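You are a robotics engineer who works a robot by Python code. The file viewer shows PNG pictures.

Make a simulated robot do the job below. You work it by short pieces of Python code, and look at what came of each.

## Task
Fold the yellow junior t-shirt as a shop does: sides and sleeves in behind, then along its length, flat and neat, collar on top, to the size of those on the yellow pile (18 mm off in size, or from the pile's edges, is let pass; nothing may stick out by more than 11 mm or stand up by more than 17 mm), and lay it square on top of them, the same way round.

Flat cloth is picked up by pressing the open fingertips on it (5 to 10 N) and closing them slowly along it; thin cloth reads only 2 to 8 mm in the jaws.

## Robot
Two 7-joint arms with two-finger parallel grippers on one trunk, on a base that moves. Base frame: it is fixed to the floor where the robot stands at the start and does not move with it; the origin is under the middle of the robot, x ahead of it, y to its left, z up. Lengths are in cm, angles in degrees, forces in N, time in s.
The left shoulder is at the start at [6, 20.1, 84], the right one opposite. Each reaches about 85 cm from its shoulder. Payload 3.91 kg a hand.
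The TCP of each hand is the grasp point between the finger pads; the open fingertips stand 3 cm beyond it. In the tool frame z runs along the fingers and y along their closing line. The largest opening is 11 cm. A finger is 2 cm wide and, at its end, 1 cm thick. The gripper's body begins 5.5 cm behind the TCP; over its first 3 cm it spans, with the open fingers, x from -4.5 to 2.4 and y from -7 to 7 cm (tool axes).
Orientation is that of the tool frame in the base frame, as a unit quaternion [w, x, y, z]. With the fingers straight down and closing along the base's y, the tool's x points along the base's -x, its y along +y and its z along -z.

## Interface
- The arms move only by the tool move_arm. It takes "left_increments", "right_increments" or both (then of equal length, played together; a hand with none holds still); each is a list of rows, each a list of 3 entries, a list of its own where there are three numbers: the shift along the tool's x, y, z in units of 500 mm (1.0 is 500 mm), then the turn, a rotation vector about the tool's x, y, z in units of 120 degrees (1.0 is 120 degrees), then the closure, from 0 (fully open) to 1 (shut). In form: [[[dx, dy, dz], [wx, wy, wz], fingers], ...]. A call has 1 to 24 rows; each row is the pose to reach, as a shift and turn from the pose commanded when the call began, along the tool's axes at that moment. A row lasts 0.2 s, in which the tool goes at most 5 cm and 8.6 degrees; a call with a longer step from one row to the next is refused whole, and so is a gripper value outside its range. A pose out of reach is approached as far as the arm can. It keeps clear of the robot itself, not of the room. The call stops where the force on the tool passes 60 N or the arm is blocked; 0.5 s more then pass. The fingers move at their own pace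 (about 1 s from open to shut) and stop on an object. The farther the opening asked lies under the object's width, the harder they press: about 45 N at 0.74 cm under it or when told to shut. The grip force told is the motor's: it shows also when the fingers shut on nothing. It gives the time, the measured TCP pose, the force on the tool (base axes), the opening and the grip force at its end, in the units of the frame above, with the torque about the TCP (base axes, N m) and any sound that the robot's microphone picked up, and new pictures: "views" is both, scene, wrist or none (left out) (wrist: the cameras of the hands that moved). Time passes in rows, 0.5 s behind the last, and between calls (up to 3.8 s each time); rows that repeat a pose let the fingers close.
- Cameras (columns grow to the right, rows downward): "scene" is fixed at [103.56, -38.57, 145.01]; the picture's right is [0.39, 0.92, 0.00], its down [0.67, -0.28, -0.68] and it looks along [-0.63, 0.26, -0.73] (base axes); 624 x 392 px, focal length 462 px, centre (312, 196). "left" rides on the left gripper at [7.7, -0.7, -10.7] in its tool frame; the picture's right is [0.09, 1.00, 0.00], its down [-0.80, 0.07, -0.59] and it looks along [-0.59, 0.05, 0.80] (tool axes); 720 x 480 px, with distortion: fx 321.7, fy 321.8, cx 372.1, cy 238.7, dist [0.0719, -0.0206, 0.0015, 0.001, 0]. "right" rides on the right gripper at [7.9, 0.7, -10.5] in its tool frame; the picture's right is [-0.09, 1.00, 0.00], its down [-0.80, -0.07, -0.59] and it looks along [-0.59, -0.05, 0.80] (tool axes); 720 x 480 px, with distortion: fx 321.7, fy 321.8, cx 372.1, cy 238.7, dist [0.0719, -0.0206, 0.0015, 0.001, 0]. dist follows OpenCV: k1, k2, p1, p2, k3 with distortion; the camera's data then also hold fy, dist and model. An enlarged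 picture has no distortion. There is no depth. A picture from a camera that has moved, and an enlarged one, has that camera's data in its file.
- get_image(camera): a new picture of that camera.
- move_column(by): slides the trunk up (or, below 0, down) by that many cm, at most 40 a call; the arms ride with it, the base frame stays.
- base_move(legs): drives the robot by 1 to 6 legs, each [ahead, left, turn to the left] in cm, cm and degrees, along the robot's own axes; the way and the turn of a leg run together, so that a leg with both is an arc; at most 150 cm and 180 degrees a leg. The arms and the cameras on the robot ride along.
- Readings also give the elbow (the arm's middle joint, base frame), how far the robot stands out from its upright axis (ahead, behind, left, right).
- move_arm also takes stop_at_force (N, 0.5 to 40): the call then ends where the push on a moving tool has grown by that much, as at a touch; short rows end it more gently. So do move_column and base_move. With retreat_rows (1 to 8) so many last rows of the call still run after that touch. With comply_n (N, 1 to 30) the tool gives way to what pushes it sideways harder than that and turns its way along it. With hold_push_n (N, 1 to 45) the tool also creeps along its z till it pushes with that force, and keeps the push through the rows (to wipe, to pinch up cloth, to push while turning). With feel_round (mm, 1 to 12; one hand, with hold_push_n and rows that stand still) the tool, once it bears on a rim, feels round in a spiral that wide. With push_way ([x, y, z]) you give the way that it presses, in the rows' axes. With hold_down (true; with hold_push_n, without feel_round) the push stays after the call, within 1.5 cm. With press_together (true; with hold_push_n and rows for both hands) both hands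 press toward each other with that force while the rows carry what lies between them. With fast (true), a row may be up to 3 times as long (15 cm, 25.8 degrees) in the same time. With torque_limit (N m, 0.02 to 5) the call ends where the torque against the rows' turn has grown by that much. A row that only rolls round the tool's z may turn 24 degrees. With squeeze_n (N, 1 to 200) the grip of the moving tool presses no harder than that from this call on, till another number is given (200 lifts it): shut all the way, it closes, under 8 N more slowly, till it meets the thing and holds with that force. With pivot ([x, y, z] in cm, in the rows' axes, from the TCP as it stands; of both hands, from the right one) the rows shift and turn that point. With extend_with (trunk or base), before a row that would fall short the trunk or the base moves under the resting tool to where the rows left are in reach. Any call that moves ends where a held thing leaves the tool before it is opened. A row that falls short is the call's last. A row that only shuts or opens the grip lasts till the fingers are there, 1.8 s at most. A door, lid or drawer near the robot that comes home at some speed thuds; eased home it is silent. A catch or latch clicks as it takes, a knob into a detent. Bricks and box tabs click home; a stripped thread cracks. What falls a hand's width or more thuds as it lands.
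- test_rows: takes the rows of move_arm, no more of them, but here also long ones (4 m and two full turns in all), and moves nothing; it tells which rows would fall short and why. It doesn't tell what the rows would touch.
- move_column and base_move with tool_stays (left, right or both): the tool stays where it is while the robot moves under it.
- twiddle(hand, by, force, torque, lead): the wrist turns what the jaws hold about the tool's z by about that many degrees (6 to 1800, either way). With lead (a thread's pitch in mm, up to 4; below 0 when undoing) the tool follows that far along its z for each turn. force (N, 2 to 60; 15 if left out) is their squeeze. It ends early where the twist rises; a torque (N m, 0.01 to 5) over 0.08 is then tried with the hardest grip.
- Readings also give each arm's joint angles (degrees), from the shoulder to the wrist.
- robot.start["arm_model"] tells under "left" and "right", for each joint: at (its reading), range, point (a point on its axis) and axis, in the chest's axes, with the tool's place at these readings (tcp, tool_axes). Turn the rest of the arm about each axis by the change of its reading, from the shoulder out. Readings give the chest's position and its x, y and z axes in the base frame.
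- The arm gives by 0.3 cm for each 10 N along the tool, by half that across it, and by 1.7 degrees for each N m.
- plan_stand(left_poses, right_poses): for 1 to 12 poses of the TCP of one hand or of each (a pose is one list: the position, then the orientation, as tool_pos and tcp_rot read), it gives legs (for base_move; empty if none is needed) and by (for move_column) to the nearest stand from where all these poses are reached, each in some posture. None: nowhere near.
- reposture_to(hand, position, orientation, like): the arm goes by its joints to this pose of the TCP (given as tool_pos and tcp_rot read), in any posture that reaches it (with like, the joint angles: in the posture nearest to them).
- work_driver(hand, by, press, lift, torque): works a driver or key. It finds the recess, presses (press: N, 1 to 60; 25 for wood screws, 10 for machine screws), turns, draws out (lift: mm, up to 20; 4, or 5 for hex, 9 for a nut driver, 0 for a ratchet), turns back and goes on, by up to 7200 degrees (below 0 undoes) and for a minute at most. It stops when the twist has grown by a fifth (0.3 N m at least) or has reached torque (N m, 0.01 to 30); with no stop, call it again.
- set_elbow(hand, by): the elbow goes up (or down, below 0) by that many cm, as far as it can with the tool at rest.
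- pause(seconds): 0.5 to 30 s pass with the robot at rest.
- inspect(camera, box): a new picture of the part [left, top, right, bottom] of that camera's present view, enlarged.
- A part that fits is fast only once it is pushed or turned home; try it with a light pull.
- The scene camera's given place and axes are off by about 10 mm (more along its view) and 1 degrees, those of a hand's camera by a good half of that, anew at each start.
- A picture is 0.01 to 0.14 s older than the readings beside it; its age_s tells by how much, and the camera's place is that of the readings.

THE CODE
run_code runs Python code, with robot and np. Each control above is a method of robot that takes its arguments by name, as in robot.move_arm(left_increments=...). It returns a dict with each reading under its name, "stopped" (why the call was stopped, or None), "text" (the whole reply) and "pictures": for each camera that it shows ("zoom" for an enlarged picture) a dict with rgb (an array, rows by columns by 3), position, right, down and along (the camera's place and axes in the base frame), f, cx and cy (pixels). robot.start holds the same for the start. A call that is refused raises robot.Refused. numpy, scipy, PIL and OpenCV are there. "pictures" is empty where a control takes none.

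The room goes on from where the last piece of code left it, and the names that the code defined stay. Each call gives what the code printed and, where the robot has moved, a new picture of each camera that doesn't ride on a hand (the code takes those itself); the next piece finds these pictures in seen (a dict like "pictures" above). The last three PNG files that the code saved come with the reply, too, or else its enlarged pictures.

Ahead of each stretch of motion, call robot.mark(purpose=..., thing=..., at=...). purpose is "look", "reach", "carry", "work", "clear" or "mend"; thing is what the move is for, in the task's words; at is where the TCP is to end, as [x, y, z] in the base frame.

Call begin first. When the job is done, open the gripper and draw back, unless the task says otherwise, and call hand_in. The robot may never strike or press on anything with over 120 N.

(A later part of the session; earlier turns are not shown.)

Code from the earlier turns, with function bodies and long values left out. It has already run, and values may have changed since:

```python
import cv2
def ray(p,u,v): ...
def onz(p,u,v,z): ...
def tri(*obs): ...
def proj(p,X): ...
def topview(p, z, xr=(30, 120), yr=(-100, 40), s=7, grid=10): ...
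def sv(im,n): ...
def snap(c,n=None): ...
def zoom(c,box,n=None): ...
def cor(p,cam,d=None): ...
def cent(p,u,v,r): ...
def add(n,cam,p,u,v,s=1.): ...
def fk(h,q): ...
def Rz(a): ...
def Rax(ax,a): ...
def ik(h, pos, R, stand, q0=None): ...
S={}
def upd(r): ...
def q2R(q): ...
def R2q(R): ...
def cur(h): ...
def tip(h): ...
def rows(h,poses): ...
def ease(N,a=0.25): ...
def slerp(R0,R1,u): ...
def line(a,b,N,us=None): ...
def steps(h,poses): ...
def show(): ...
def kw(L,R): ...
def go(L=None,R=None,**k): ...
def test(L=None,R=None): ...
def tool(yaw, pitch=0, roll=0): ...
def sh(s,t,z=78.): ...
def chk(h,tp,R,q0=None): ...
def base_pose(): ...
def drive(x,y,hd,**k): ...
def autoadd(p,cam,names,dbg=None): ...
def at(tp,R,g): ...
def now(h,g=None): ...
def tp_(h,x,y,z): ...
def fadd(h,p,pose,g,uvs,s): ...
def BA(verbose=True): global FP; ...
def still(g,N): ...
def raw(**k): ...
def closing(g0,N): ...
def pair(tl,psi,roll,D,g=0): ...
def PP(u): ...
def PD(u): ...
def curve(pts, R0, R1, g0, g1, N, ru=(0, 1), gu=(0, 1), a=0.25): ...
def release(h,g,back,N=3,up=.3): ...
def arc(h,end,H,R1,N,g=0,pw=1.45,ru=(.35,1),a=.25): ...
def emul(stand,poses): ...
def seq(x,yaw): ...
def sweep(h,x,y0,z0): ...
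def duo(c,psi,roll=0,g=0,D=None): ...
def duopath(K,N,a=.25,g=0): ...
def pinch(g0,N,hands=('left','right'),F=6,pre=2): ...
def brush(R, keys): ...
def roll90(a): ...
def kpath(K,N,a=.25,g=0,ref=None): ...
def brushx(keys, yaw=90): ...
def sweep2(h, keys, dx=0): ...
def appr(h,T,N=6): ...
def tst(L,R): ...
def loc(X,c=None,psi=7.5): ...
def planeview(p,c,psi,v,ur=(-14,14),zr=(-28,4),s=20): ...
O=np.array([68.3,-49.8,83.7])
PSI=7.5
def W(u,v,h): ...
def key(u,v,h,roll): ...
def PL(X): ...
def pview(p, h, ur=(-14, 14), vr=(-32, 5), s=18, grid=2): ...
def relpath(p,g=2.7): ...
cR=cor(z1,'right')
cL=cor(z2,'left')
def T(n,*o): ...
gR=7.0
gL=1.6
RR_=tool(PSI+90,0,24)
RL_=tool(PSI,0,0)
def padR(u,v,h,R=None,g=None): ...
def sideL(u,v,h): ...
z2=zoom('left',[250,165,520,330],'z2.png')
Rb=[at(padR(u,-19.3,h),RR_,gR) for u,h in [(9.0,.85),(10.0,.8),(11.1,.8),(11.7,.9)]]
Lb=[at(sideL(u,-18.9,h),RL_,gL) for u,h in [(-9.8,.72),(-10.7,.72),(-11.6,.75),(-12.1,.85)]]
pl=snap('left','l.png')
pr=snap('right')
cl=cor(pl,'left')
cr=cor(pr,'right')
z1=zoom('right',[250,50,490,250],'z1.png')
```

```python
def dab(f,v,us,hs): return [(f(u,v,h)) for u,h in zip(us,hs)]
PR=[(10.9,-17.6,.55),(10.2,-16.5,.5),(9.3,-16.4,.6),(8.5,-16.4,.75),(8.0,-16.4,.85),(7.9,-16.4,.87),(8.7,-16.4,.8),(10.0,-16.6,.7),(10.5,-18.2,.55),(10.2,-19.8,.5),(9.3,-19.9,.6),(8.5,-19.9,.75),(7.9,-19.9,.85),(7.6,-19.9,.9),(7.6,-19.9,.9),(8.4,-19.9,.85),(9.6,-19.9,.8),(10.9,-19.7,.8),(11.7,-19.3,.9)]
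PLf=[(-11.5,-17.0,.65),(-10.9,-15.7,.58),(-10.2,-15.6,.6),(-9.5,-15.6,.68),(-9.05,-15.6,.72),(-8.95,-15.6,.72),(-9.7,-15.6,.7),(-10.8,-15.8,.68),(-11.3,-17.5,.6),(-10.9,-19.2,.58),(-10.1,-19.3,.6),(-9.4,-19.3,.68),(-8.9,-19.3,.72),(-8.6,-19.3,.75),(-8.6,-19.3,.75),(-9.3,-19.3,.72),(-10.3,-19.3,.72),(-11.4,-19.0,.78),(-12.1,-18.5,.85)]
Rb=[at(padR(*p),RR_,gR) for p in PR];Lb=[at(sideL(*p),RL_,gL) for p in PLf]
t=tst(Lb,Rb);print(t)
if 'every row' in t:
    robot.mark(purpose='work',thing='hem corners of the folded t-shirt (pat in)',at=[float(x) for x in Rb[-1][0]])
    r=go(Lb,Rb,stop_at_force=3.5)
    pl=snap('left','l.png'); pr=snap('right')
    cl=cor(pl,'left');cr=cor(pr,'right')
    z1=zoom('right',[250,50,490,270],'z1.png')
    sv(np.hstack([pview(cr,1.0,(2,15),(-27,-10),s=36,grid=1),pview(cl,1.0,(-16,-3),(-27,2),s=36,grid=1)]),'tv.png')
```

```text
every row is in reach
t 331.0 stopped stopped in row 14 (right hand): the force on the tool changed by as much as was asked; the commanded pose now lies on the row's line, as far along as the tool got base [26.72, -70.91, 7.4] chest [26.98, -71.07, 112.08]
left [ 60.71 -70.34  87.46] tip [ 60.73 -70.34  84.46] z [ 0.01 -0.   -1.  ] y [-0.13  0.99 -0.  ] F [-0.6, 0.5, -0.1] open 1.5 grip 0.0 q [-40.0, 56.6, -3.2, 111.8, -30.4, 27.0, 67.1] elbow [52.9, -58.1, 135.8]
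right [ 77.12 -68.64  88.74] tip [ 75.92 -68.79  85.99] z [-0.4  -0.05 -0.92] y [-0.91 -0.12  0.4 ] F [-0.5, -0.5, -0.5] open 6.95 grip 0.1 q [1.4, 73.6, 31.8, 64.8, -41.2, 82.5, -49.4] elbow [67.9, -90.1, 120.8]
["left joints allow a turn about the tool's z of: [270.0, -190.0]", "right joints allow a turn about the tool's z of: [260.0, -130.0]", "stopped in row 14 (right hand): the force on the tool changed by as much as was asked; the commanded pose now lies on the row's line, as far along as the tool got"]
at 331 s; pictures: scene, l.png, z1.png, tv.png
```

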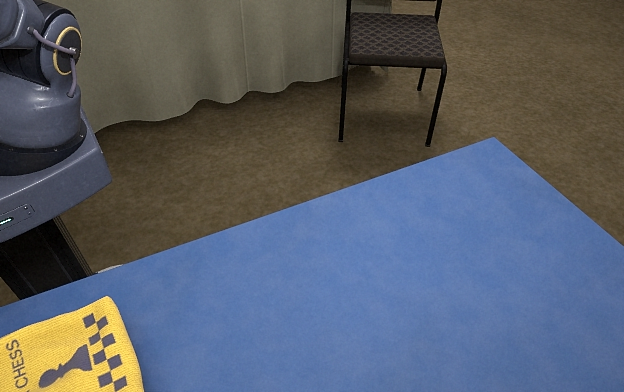

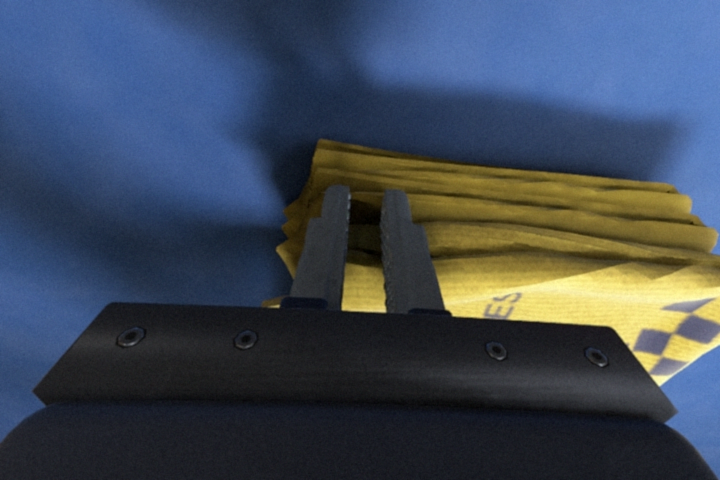

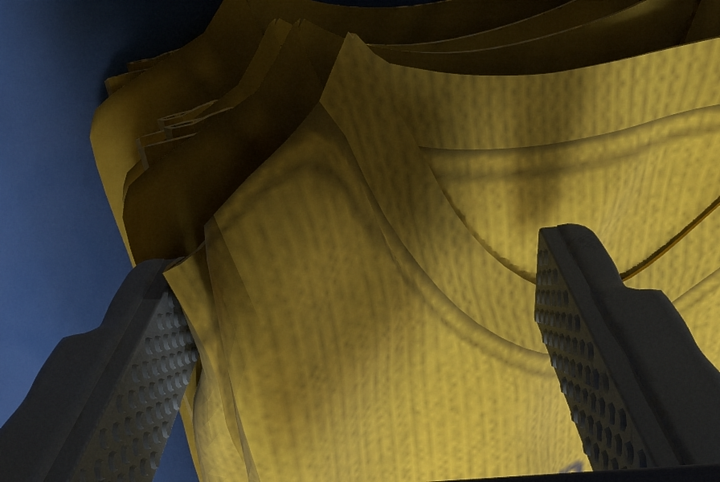

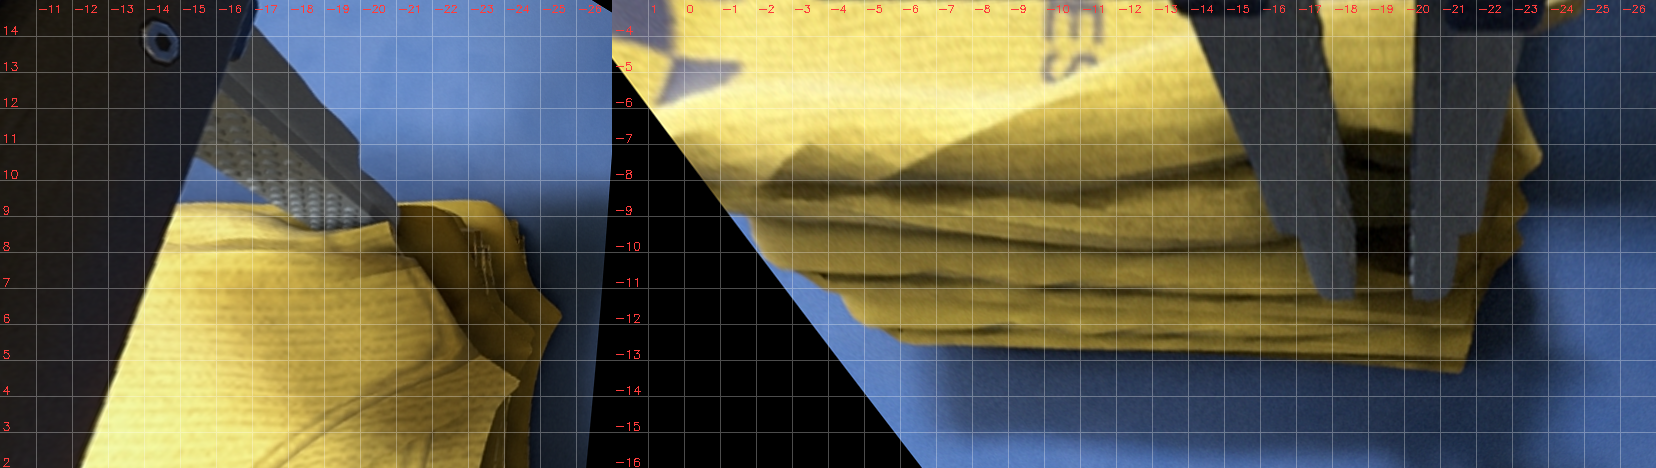

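```python
Rb=[at(padR(u,v,h),RR_,gR) for u,v,h in [(9.0,-19.85,.9),(10.0,-19.8,.9),(11.1,-19.5,1.0),(11.7,-19.3,1.3)]]
Lb=[at(sideL(u,v,h),RL_,gL) for u,v,h in [(-9.8,-19.3,.75),(-10.7,-19.2,.75),(-11.7,-18.6,.85),(-12.3,-18.0,1.2)]]
robot.mark(purpose='clear',thing='hem corners of the folded t-shirt',at=[float(x) for x in Rb[-1][0]])
r=go(Lb,Rb)
pl=snap('left','l.png'); pr=snap('right')
cl=cor(pl,'left');cr=cor(pr,'right')
z1=zoom('right',[250,50,490,270],'z1.png')
sv(np.hstack([pview(cr,1.0,(2,15),(-27,-10),s=36,grid=1),pview(cl,1.0,(-16,-3),(-27,2),s=36,grid=1)]),'tv.png')
print(PL(cl['position']),PL(cr['position']))
```

```text
t 332.2 stopped None base [26.72, -70.91, 7.4] chest [26.98, -71.06, 112.08]
left [ 57.49 -69.36  87.89] tip [ 57.48 -69.35  84.89] z [-0.  0. -1.] y [-0.12  0.99  0.  ] F [-0.3, 0.0, 0.0] open 1.5 grip 0.1 q [-42.8, 54.2, -4.4, 118.2, -30.6, 23.8, 69.4] elbow [51.4, -58.4, 137.1]
right [ 80.44 -67.71  89.04] tip [ 79.22 -67.88  86.31] z [-0.41 -0.06 -0.91] y [-0.9  -0.12  0.41] F [-1.0, -0.7, -0.7] open 6.95 grip 0.1 q [-1.5, 78.2, 31.3, 51.9, -40.6, 88.8, -54.3] elbow [68.3, -87.6, 118.9]
["left joints allow a turn about the tool's z of: [270.0, -190.0]", "right joints allow a turn about the tool's z of: [250.0, -120.0]"]
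[-21.17 -18.6   14.65] [ 13.33 -26.08  15.18]
at 332 s; pictures: scene, l.png, z1.png, tv.png
```

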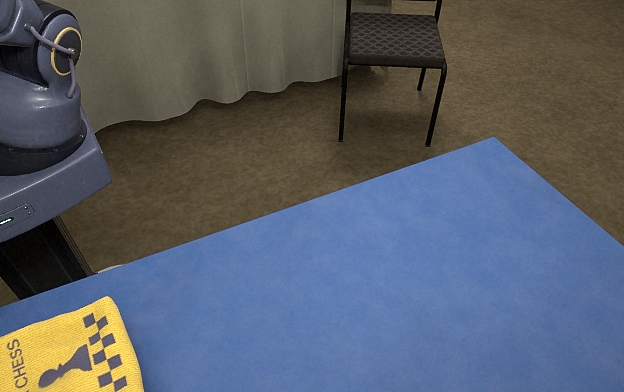

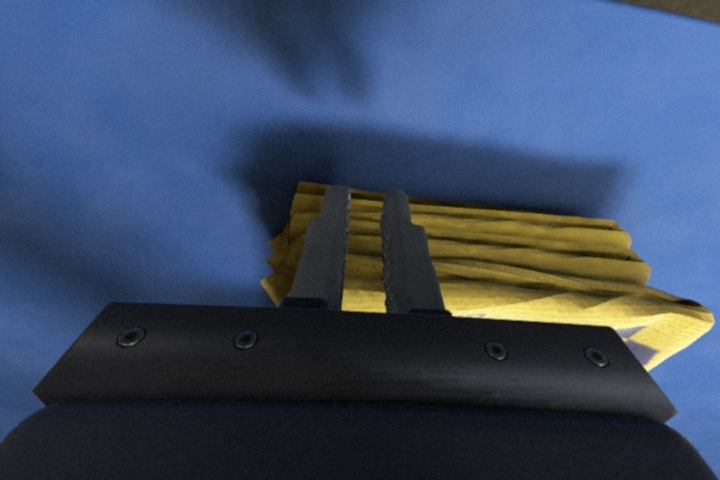

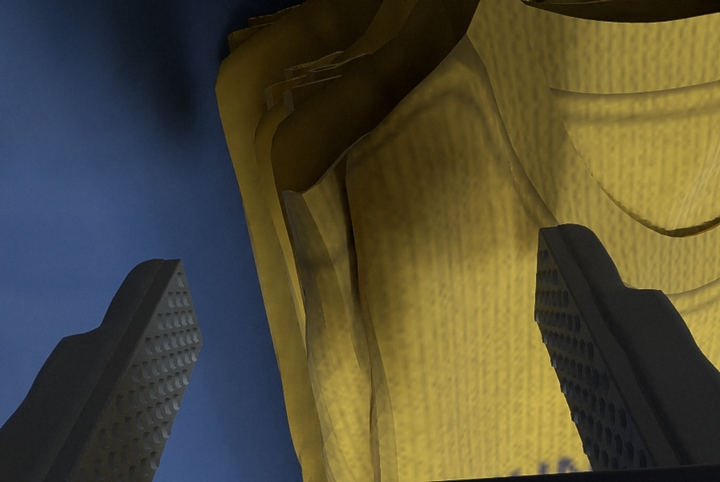

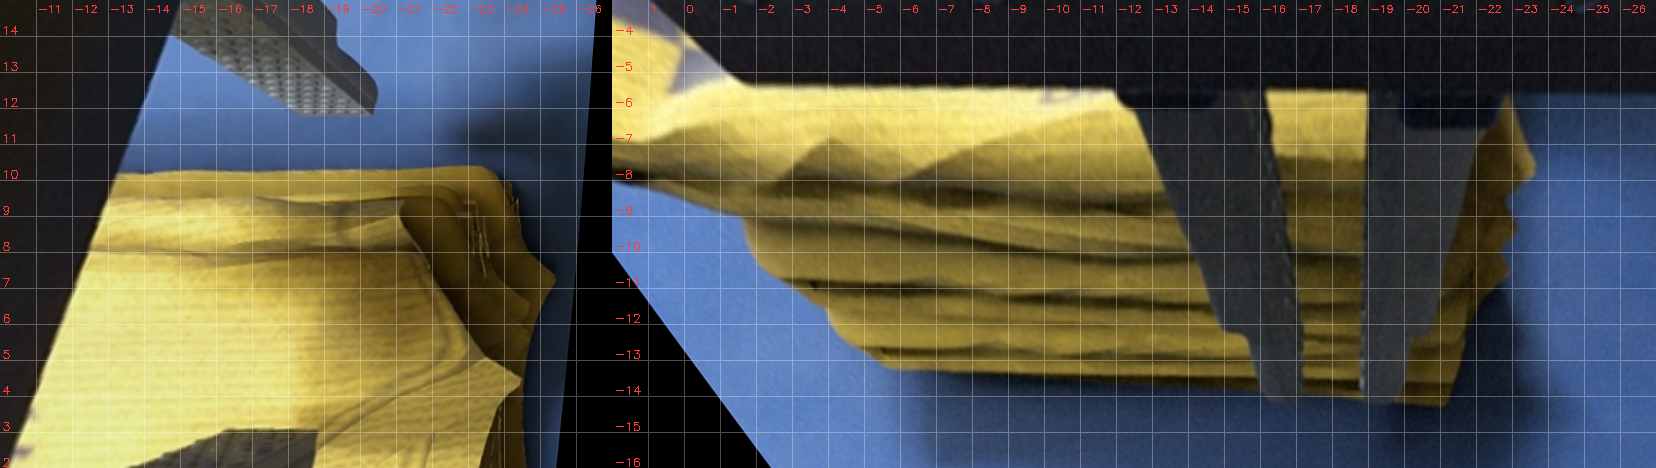

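```python
Lf,Rf=duo(W(0,-12,27),PSI,0,11,D=15)
N=17
La=curve([tip('left'),W(-13.8,-17,7),W(-11.5,-14,19),Lf[0]+3*Lf[1][:,2]],cur('left')[1],Lf[1],S['left_opening'],11,N,gu=(.2,.8))
Ra=curve([tip('right'),W(10,-18.5,8.5),W(10,-15,19),Rf[0]+3*Rf[1][:,2]],cur('right')[1],Rf[1],S['right_opening'],11,N,ru=(.1,1),gu=(.2,.8))
t=tst(La,Ra);print(t,steps('left',La),steps('right',Ra))
if 'every row' in t and steps('right',Ra)[1]<8.5:
    robot.mark(purpose='clear',thing='folded yellow junior t-shirt on the pile',at=[float(x) for x in Rf[0]])
    go(La,Ra)
    pl=snap('left','l.png'); pr=snap('right','r.png')
    cl=cor(pl,'left');cr=cor(pr,'right')
    sv(np.hstack([pview(cl,2.0,(-14,14),(-28,4),s=24,grid=2),pview(cr,2.0,(-14,14),(-28,4),s=24,grid=2)]),'tv.png')
```

```text
every row is in reach (np.float64(2.008190527659455), np.float64(0.03342997433767128)) (np.float64(1.9314411537062608), np.float64(7.371944355832322))
t 336.8 stopped None base [26.72, -70.91, 7.4] chest [26.93, -71.02, 112.05]
left [ 62.43 -62.48 113.61] tip [ 62.42 -62.49 110.61] z [-0. -0. -1.] y [-0.13  0.99 -0.  ] F [-0.7, -0.1, -0.2] open 11.0 grip 0.0 q [-34.1, 19.9, 3.5, 102.2, -17.7, 71.3, 45.3] elbow [38.9, -44.3, 144.1]
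right [ 77.22 -60.78 113.68] tip [ 77.23 -60.77 110.68] z [ 0.  0. -1.] y [ 0.13 -0.99 -0.  ] F [-0.2, 0.1, 0.5] open 11.0 grip 0.1 q [-10.7, 55.3, 49.5, 62.5, -51.5, 94.1, -125.0] elbow [62.5, -88.5, 131.9]
["left joints allow a turn about the tool's z of: [260.0, -200.0]", "right joints allow a turn about the tool's z of: [320.0, -50.0]"]
at 337 s; pictures: scene, l.png, r.png, tv.png
```

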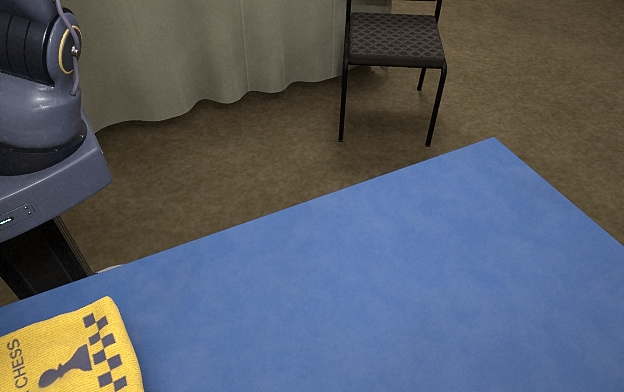

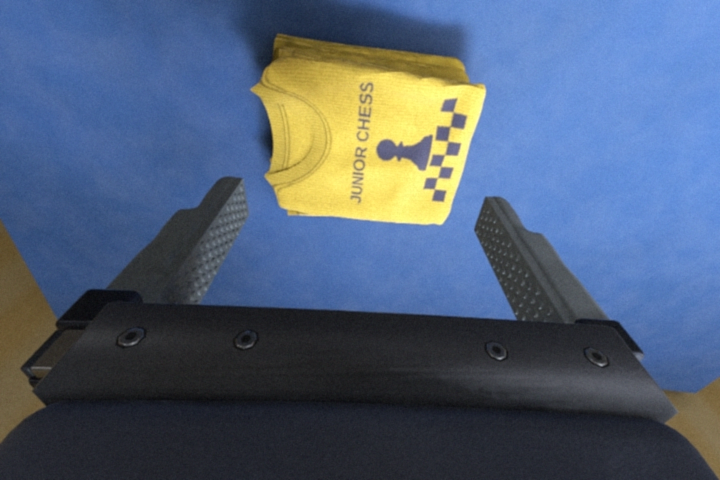

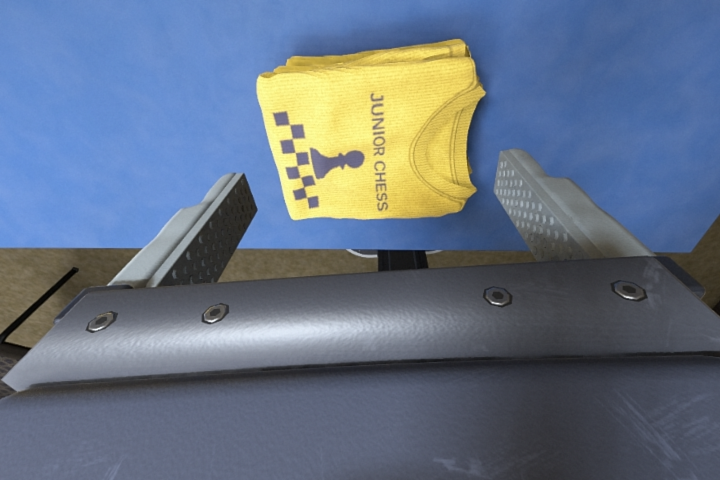

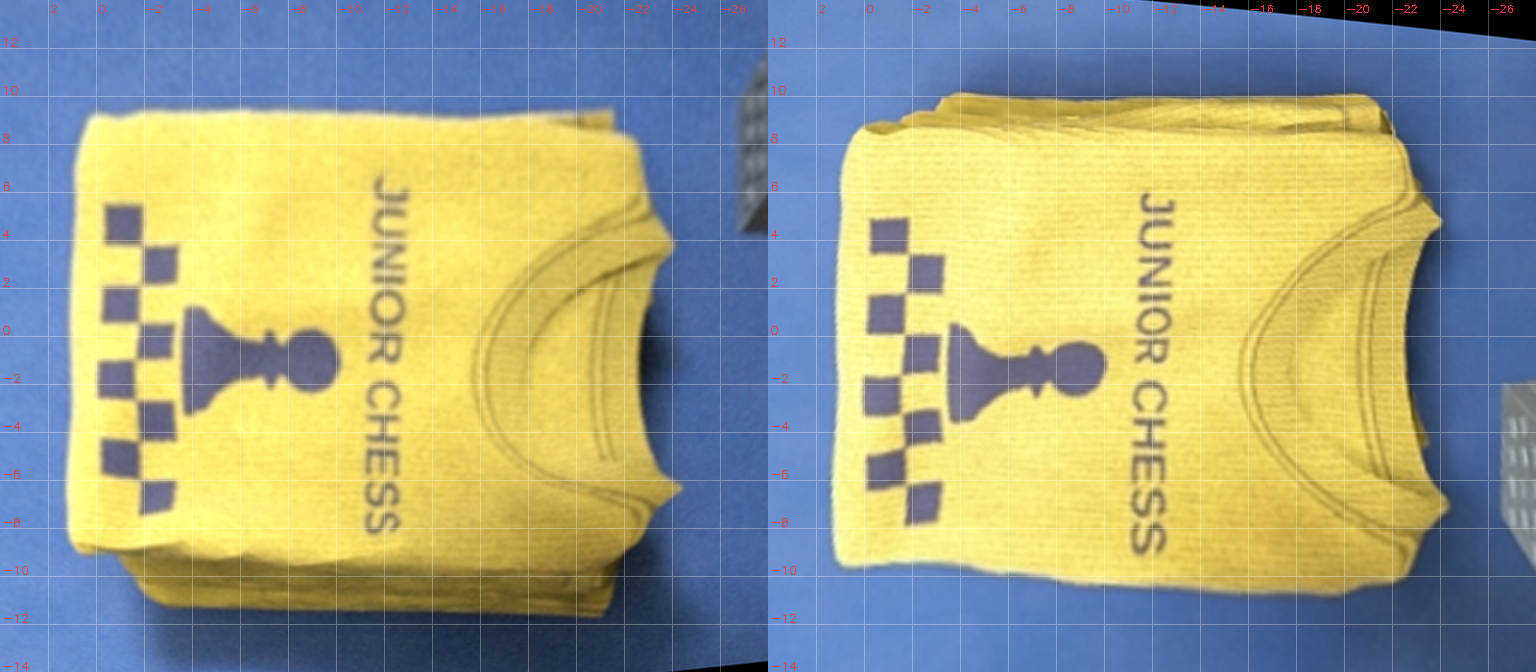

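```python
zl=zoom('left',[215,20,525,235]);zr=zoom('right',[220,25,530,235])
cA=cor(zl,'left');cB=cor(zr,'right')
sv(np.hstack([pview(cA,1.8,(-13,13),(-27,3),s=28,grid=1),pview(cB,1.8,(-13,13),(-27,3),s=28,grid=1)]),'tv.png')
# plane sweep
def rect(p,h,s=14,ur=(-12,12),vr=(-26,2)):
    us=np.arange(ur[1],ur[0],-1/s);vs=np.arange(vr[1],vr[0],-1/s)
    U,V=np.meshgrid(us,vs,indexing='ij');P=np.stack([U.ravel(),V.ravel(),np.full(U.size,h)],1)@Rz(PSI).T+O
    uv=proj(p,P).astype(np.float32).reshape(U.shape+(2,))
    return cv2.remap(p['rgb'],uv[...,0],uv[...,1],cv2.INTER_LINEAR).astype(np.float32)[...,:2].mean(2),U,V
hs=np.arange(0,5.01,.1);sc=[]
G=lambda x,s:cv2.GaussianBlur(x,(0,0),s)
for h in hs:
    a,U,V=rect(cA,h);b,_,_=rect(cB,h)
    a=G(a,1)-G(a,5);b=G(b,1)-G(b,5)
    best=None
    for dv in (-2,-1,0,1,2):
        bb=np.roll(b,dv,1);n=G(a*bb,12)/np.sqrt(G(a*a,12)*G(bb*bb,12)+1e-6)
        best=n if best is None else np.maximum(best,n)
    sc.append(best)
sc=np.array(sc);H=hs[sc.argmax(0)];Q=sc.max(0)
print('   v:',' '.join('%5d'%v for v in range(0,-24,-2)))
for u in range(8,-10,-2):
    i=int((12-u)*14)
    print('u%4d'%u,' '.join(('%5.1f'%H[i,int((2-v)*14)] if Q[i,int((2-v)*14)]>.45 else '    .') for v in range(0,-24,-2)))
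sv(zl['rgb'],'z1.png');sv(zr['rgb'],'z2.png')
print(PL(cA['position']),PL(cB['position']))
```

```text
v:     0    -2    -4    -6    -8   -10   -12   -14   -16   -18   -20   -22
u   8   2.9   3.0   3.0   3.1   3.1   3.0   3.0   3.0   3.0   3.1   2.2   2.1
u   6   2.8   2.8   2.8     .   3.5   2.8   2.7   2.7     .     .     .   1.7
u   4   2.6   2.5   2.5   3.4   3.4   2.8   2.7   2.7   2.4   2.2   2.0     .
u   2   2.5   2.5   2.6   3.4     .   3.0   3.0   2.9   2.5   2.2   1.5   1.2
u   0   2.7   2.7   2.9   3.1   2.7   2.6     .   2.3   2.1   1.8   1.5   0.7
u  -2   2.9   2.8   2.7   2.7   2.4   2.2   2.1   2.1   1.9   1.6   1.2   0.8
u  -4   2.9   2.5   2.4   2.6   2.4   2.3   2.3   2.3   1.9   1.7   2.2   2.1
u  -6   2.8   2.3   2.2   2.2   2.4   2.5   2.4   2.4   2.2     .     .   2.4
u  -8   2.9   2.8   2.7   3.0   3.1   3.2   2.7   2.7   3.4     .   3.8   3.8
[-15.34 -12.39  40.38] [ 14.19 -12.88  40.43]
at 337 s; pictures: tv.png, z1.png, z2.png
```

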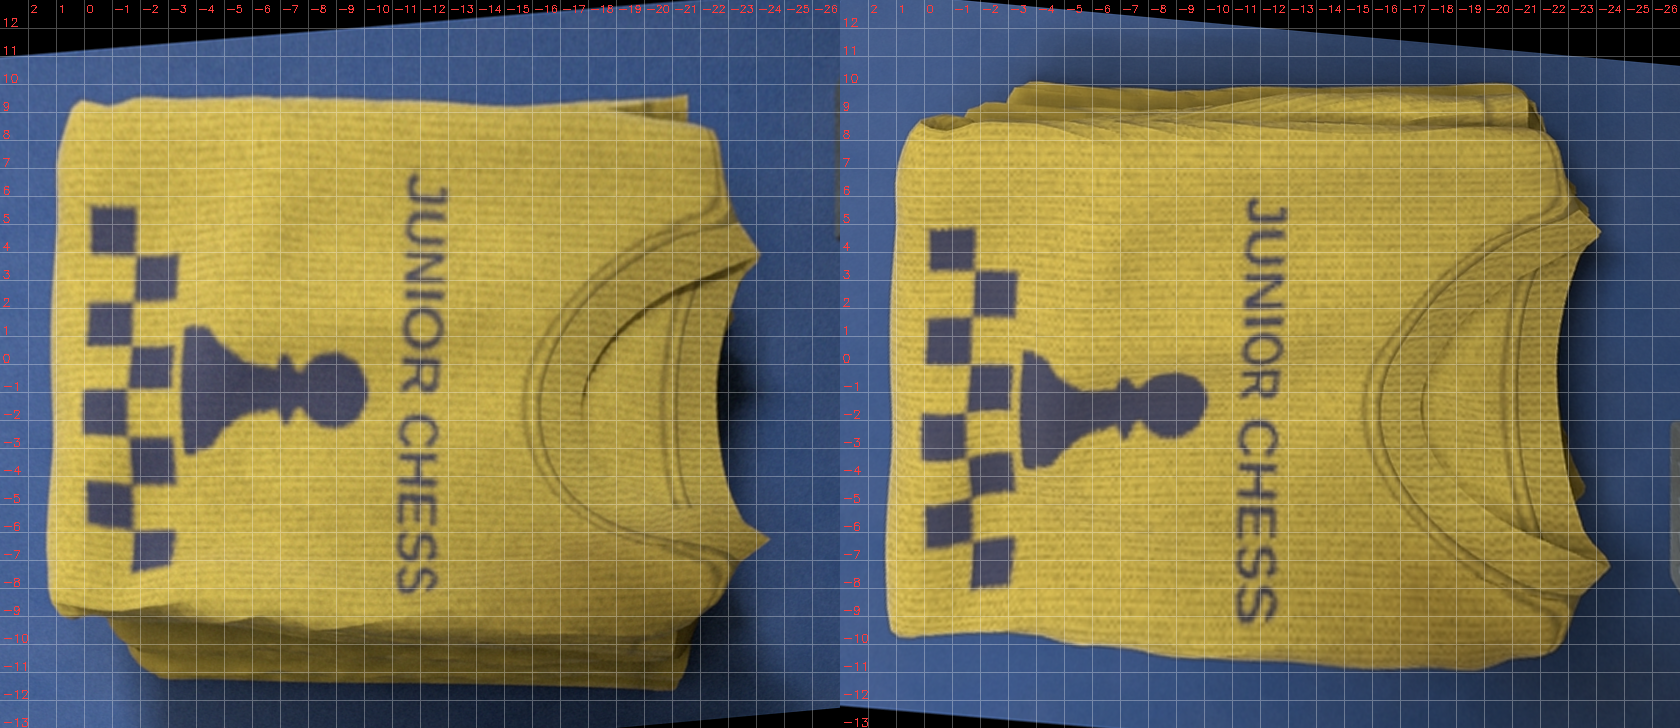

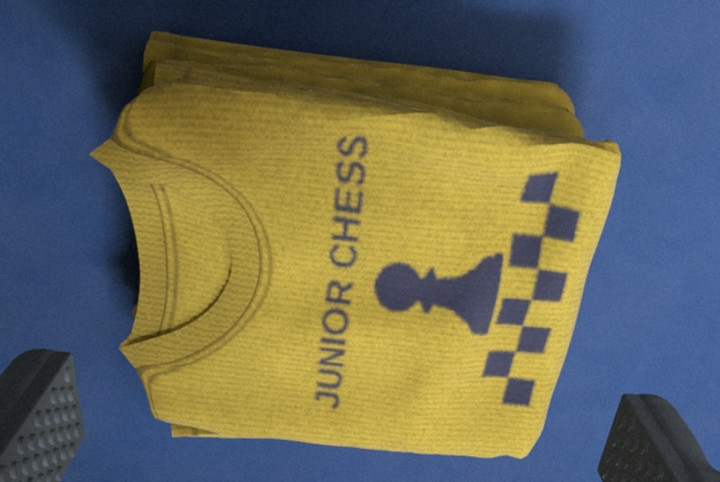

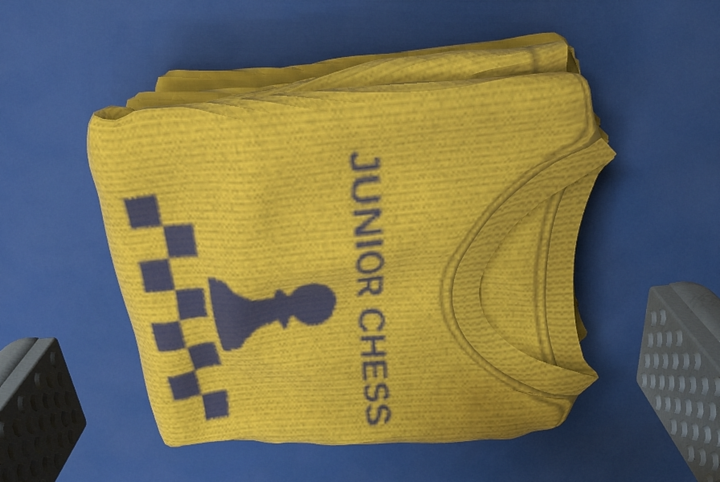

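```python
def zbox(cam,c,X,w=120):
    u,v=proj(c,np.array([X]))[0];return zoom(cam,[u-w/2,v-w/3,u+w/2,v+w/3])
def local(uc,vc,w=130,ru=5,rv=6,name='t1.png'):
    X=W(uc,vc,2.8);A=cor(zbox('left',cl,X,w),'left');B=cor(zbox('right',cr,X,w*.85),'right')
    hs=np.arange(1,5.01,.05);sc=[];s=24
    for h in hs:
        a,U,V=rect(A,h,s,(uc-ru,uc+ru),(vc-rv,vc+rv));b,_,_=rect(B,h,s,(uc-ru,uc+ru),(vc-rv,vc+rv))
        a=G(a,1.5)-G(a,5);b=G(b,1.5)-G(b,5)
        a=a/np.sqrt(G(a*a,6)+1.0);b=b/np.sqrt(G(b*b,6)+1.0)
        sc.append([G(a*np.roll(b,dv,1),13)/np.sqrt(G(a*a,13)*G(b*b,13)+1e-6) for dv in range(-5,6)])
    sc=np.array(sc);m=sc.max(0).mean((1,2));k=m.argmax();print('dv',k-5,np.round(m,2))
    sc=sc[:,max(k-1,0):k+2].max(1);H=hs[sc.argmax(0)];Q=sc.max(0)
    vs=list(range(int(vc+rv-1),int(vc-rv),-1));print('    v:',' '.join('%9d'%v for v in vs))
    for u in np.arange(uc+ru-1,uc-ru+.1,-.75):
        i=int((uc+ru-u)*s);print('u%5.1f'%u,' '.join('%4.2f(%3.1f)'%(H[i,int((vc+rv-v)*s)],Q[i,int((vc+rv-v)*s)]) for v in vs))
    sv(np.hstack([A['rgb'],B['rgb']]),name);return A,B
A,B=local(-7,-18.5)
sv(np.hstack([pview(A,3.0,(-13,-2),(-26,-12),s=50,grid=1),pview(B,3.0,(-13,-2),(-26,-12),s=50,grid=1)]),'tv.png')
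```

```text
dv -1 [0.44 0.45 0.47 0.5  0.51 0.5  0.47 0.42 0.38 0.37 0.36]
    v:       -13       -14       -15       -16       -17       -18       -19       -20       -21       -22       -23
u -3.0 1.00(0.6) 1.00(0.5) 1.35(0.4) 1.75(0.7) 1.75(0.8) 1.70(0.5) 1.65(0.3) 2.40(0.5) 1.90(0.5) 1.90(0.4) 1.50(0.5)
u -3.8 2.35(0.8) 2.30(0.7) 2.15(0.6) 2.05(0.8) 1.80(0.7) 1.75(0.5) 1.65(0.4) 1.60(0.5) 1.55(0.8) 1.60(0.6) 1.65(0.7)
u -4.5 2.35(0.9) 2.30(0.8) 2.20(0.7) 2.10(0.7) 2.10(0.6) 4.40(0.3) 4.45(0.3) 1.60(0.3) 1.60(0.7) 1.70(0.6) 1.90(0.7)
u -5.2 2.35(0.9) 2.35(0.8) 2.25(0.7) 2.20(0.5) 2.20(0.5) 2.30(0.3) 4.40(0.3) 1.85(0.2) 1.85(0.4) 1.90(0.3) 2.05(0.6)
u -6.0 2.40(0.9) 2.35(0.7) 2.35(0.6) 2.35(0.4) 2.30(0.4) 2.45(0.3) 2.75(0.2) 3.35(0.2) 3.85(0.2) 4.00(0.2) 2.50(0.4)
u -6.8 2.45(0.7) 2.45(0.5) 2.75(0.3) 2.75(0.3) 2.90(0.3) 3.25(0.2) 4.80(0.2) 3.85(0.3) 3.85(0.4) 3.80(0.5) 3.45(0.3)
u -7.5 2.65(0.4) 2.50(0.2) 4.10(0.3) 3.55(0.2) 3.70(0.3) 3.80(0.4) 3.90(0.4) 3.90(0.6) 3.95(0.6) 3.90(0.7) 3.55(0.4)
u -8.2 3.30(0.4) 1.00(0.3) 3.55(0.4) 3.65(0.5) 3.75(0.6) 3.85(0.6) 3.90(0.7) 3.95(0.7) 4.00(0.7) 3.95(0.8) 3.85(0.7)
u -9.0 3.15(0.4) 3.55(0.4) 3.60(0.5) 3.65(0.5) 3.75(0.4) 3.40(0.4) 3.45(0.4) 2.10(0.3) 3.55(0.3) 3.90(0.7) 3.85(0.6)
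u -9.8 3.20(0.6) 3.40(0.4) 3.45(0.5) 3.45(0.5) 3.40(0.5) 3.40(0.6) 3.40(0.6) 3.40(0.4) 3.50(0.3) 3.80(0.4) 3.80(0.3)
u-10.5 3.20(0.4) 3.30(0.3) 1.30(0.4) 1.45(0.5) 1.55(0.6) 1.70(0.6) 3.40(0.5) 1.90(0.5) 1.60(0.5) 1.50(0.5) 2.90(0.2)
u-11.2 3.95(0.7) 4.15(0.6) 1.25(0.7) 1.45(0.8) 1.55(0.9) 1.65(0.8) 1.85(0.7) 1.90(0.7) 1.60(0.6) 1.55(0.7) 2.90(0.3)
at 337 s; pictures: t1.png, tv.png
```

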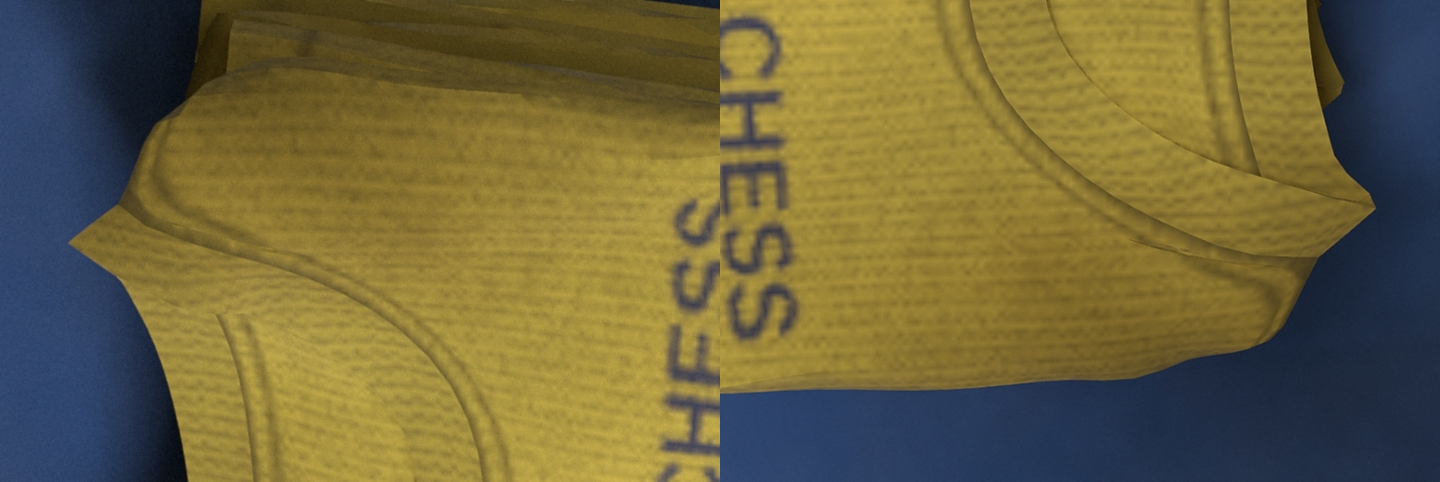

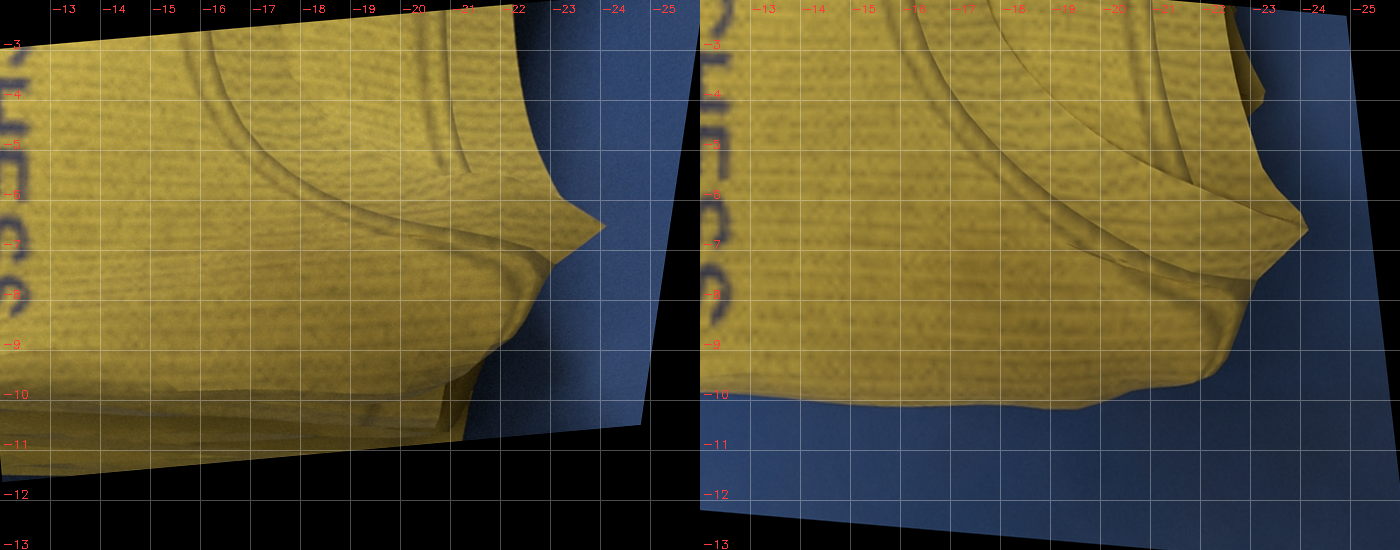

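```python
def sweepAB(A,B,uc,vc,ru=5,rv=6,du=.75):
    hs=np.arange(1,5.01,.05);sc=[];s=24
    for h in hs:
        a,U,V=rect(A,h,s,(uc-ru,uc+ru),(vc-rv,vc+rv));b,_,_=rect(B,h,s,(uc-ru,uc+ru),(vc-rv,vc+rv))
        a=G(a,1.5)-G(a,5);b=G(b,1.5)-G(b,5)
        a=a/np.sqrt(G(a*a,6)+1.0);b=b/np.sqrt(G(b*b,6)+1.0)
        sc.append([G(a*np.roll(b,dv,1),13)/np.sqrt(G(a*a,13)*G(b*b,13)+1e-6) for dv in range(-5,6)])
    sc=np.array(sc);m=sc.max(0).mean((1,2));k=m.argmax();print('dv',k-5)
    sc=sc[:,max(k-1,0):k+2].max(1);H=hs[sc.argmax(0)];Q=sc.max(0)
    vs=list(range(int(vc+rv-1),int(vc-rv),-1));print('    v:',' '.join('%4d'%v for v in vs))
    for u in np.arange(uc+ru-1,uc-ru+.1,-du):
        i=int((uc+ru-u)*s);print('u%5.1f'%u,' '.join(('%4.1f'%H[i,int((vc+rv-v)*s)] if Q[i,int((vc+rv-v)*s)]>.45 else '   .') for v in vs))
sweepAB(cL,cR,-7,-19,3.5,5)
T('seam corner before',(cR,600,178),(cL,72,222))
X=W(5,-7,3);A2=cor(zbox('left',cl,X,110),'left');B2=cor(zbox('right',cr,X,130),'right')
sweepAB(A2,B2,5,-6,5,7,1)
X=W(6,-18,3);A3=cor(zbox('left',cl,X,110),'left');B3=cor(zbox('right',cr,X,130),'right')
sweepAB(A3,B3,6,-18,4.5,6,1)
X=W(-6,-6,3);A4=cor(zbox('left',cl,X,140),'left');B4=cor(zbox('right',cr,X,110),'right')
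sweepAB(A4,B4,-6,-6,4.5,7,1)
sv(np.hstack([A3['rgb'],B3['rgb']]),'t1.png')
```

```text
dv -1
    v:  -15  -16  -17  -18  -19  -20  -21  -22  -23
u -4.5    .    .    .    .    .    .    .    .    .
u -5.2    .    .    .    .    .    .    .    .    .
u -6.0    .    .    .    .    .    .    .    .    .
u -6.8    .    .    .    .    .    .    .    .    .
u -7.5    .    .    .    .    .    .    .  3.4  1.5
u -8.2    .    .    .    .    .  3.6  3.6  3.5  1.6
u -9.0    .  3.6    .    .  3.6  3.6  3.6  3.6  3.6
u -9.8    .    .    .  3.5  3.4  3.3    .    .    .
seam corner before [ -7.76 -22.35   2.71] [0.04, 0.04]
dv 0
    v:    0   -1   -2   -3   -4   -5   -6   -7   -8   -9  -10  -11  -12
u  9.0    .    .    .  1.9  3.0  2.2  2.3  2.4  2.5  2.6  2.6  2.7  2.8
u  8.0    .    .  1.4  2.9    .    .    .    .    .  3.6  2.6    .  2.9
u  7.0    .    .  3.3  3.3  3.4  3.4  3.6  3.7  3.7  3.6  3.5  3.4  3.4
u  6.0    .    .    .    .    .    .    .  3.6  3.6    .    .    .  2.8
u  5.0    .  2.9  2.9  2.8    .    .  3.5  3.5    .    .  3.0  3.0  2.8
u  4.0    .  2.6  2.6  2.7    .    .  3.5  3.5    .  3.1  3.0  2.9  2.8
u  3.0    .  2.6  2.6  2.6  2.7    .  3.5  3.5  3.2  3.1  3.0  3.0  2.9
u  2.0    .  2.6  2.6  2.6  2.7  3.5  3.5  3.5  3.3  3.2  3.1  3.1  3.1
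u  1.0    .    .  2.6  2.7  3.1  3.4  3.5  3.4  3.3  3.2  3.2  3.1  3.1
dv 0
    v:  -13  -14  -15  -16  -17  -18  -19  -20  -21  -22  -23
u  9.5  1.2  1.1    .    .  1.0    .  1.4  1.6  1.8    .    .
u  8.5  3.1  3.1  3.1  3.1  3.1  3.1  3.1    .  2.3  2.2  2.1
u  7.5  3.3  3.2  3.2  3.1  3.1  3.0  2.9  2.8    .  2.1  2.1
u  6.5    .    .    .    .    .    .    .    .    .    .  1.8
u  5.5  2.7  2.6  2.6  2.5  2.5  2.4  2.4    .    .  1.8  1.6
u  4.5  2.7  2.6  2.5  2.5  2.4  2.3  2.3    .    .    .    .
u  3.5  2.8  2.7  2.6  2.6  2.4  2.3  2.2  2.1    .    .    .
u  2.5  3.0  2.8  2.7  2.6  2.5  2.4  2.3    .    .  1.3  1.2
dv 0
    v:    0   -1   -2   -3   -4   -5   -6   -7   -8   -9  -10  -11  -12
u -2.5  3.0  3.0  2.8  2.6  2.7  2.8  2.7  2.6  2.4  2.3  2.3  2.3  2.2
u -3.5  3.0  3.0  2.7  2.5  2.6  2.6  2.6  2.6  2.5  2.4  2.4  2.4  2.4
u -4.5  3.0  2.9  2.4  2.2  2.2    .  2.6  2.6  2.6  2.6  2.5  2.5  2.4
u -5.5  3.0  2.8  2.3  2.2  2.2  2.2  2.3    .  2.5  2.6  2.6  2.6  2.5
u -6.5  3.2  2.8  2.4  2.2  2.2  2.2    .  2.3  2.4  2.6  2.6  2.6  2.6
u -7.5  3.3    .  2.7  2.7  3.1    .    .    .    .    .    .  2.7  2.7
u -8.5  3.3  3.0  2.9  3.1  3.1  2.7  3.2  3.3  3.3  3.3    .  3.2  3.1
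u -9.5  2.8  3.0  3.0  3.1  2.6  2.7  3.1  3.1  3.0  3.2  3.3  3.4  2.6
at 337 s; pictures: t1.png
```

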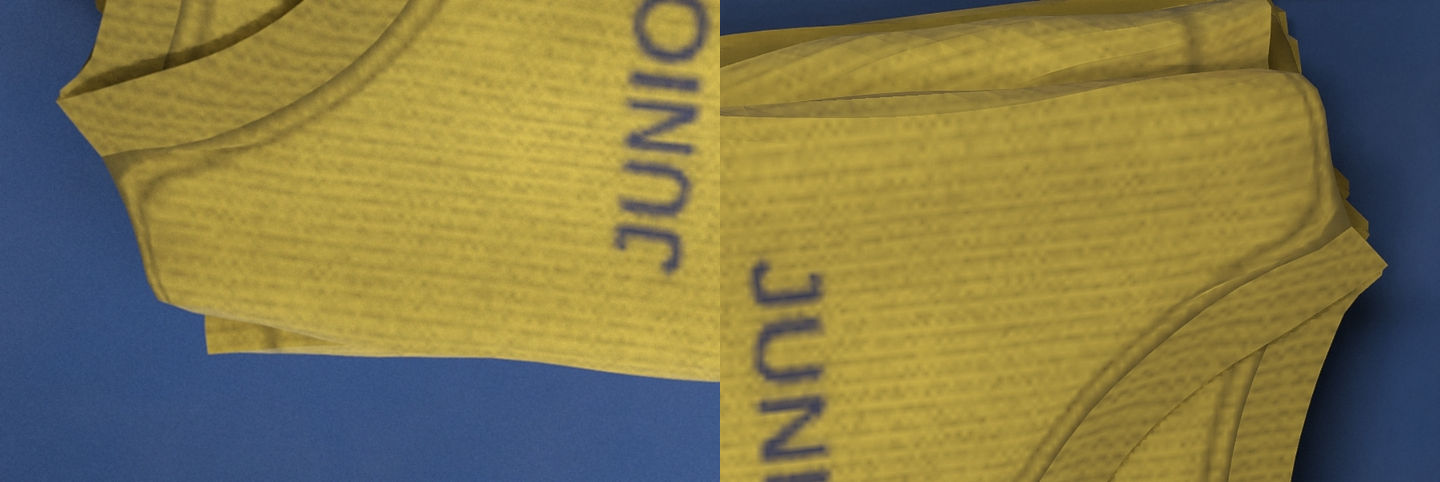

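```python
gp=2.4;N=11
tL=W(-8.3,-19.4,4.3);tR=W(6.6,-7.4,4.0)
La=curve([tip('left'),W(-8.1,-17.5,15),tL],cur('left')[1],tool(PSI),11,gp,N,gu=(0,.7))
Ra=curve([tip('right'),W(6.9,-8.6,15),tR],cur('right')[1],tool(PSI+180),11,gp,N,gu=(0,.7))
t=tst(La+[at(tL-[0,0,2.5],tool(PSI),gp)],Ra+[at(tR-[0,0,2.5],tool(PSI+180),gp)]);print(t,steps('left',La))
if 'every row' in t:
    robot.mark(purpose='work',thing='folded yellow junior t-shirt (pat flat)',at=[float(x) for x in tL+[0,0,1]])
    go(La,Ra)
    raw(left_increments=still(gp,13),right_increments=still(gp,13),hold_push_n=7)
    print(PL(tip('left')),PL(tip('right')))
    pl2=snap('left','l.png'); pr2=snap('right','r.png')
```

```text
every row is in reach (np.float64(2.7069668970298966), np.float64(0.03616831145602992))
t 339.5 stopped None base [26.72, -70.91, 7.4] chest [26.97, -71.04, 112.11]
left [ 62.72 -70.11  90.99] tip [ 62.72 -70.13  87.99] z [ 0.   -0.01 -1.  ] y [-0.14  0.99 -0.01] F [-0.4, -0.1, 0.0] open 2.38 grip 0.1 q [-37.8, 52.0, -1.2, 108.7, -26.9, 34.3, 61.6] elbow [52.0, -55.7, 137.3]
right [ 75.74 -56.29  90.67] tip [ 75.73 -56.28  87.67] z [-0.  0. -1.] y [ 0.13 -0.99 -0.  ] F [0.0, 0.1, 0.2] open 2.36 grip 0.1 q [-8.6, 75.4, 41.3, 71.7, -63.9, 70.3, -114.3] elbow [67.1, -84.5, 121.8]
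["left joints allow a turn about the tool's z of: [260.0, -180.0]", "right joints allow a turn about the tool's z of: [270.0, -60.0]"]
t 342.3 stopped None base [26.72, -70.91, 7.4] chest [26.93, -71.05, 112.12]
left [ 62.7  -70.1   88.21] tip [ 62.71 -70.09  85.21] z [ 0.  0. -1.] y [-0.14  0.99  0.  ] F [-0.6, -0.3, 2.0] open 2.38 grip 0.4 q [-38.3, 56.3, -3.1, 108.3, -28.1, 30.4, 62.8] elbow [53.2, -57.3, 135.7]
right [ 75.74 -56.33  88.24] tip [ 75.73 -56.32  85.24] z [-0.  0. -1.] y [ 0.13 -0.99 -0.  ] F [0.0, -0.2, 6.1] open 2.36 grip 0.0 q [-8.3, 77.6, 39.7, 71.5, -65.1, 67.8, -114.0] elbow [67.4, -84.1, 120.6]
[ -8.19 -19.38   1.51] [ 6.52 -7.44  1.54]
at 343 s; pictures: scene, l.png, r.png
```

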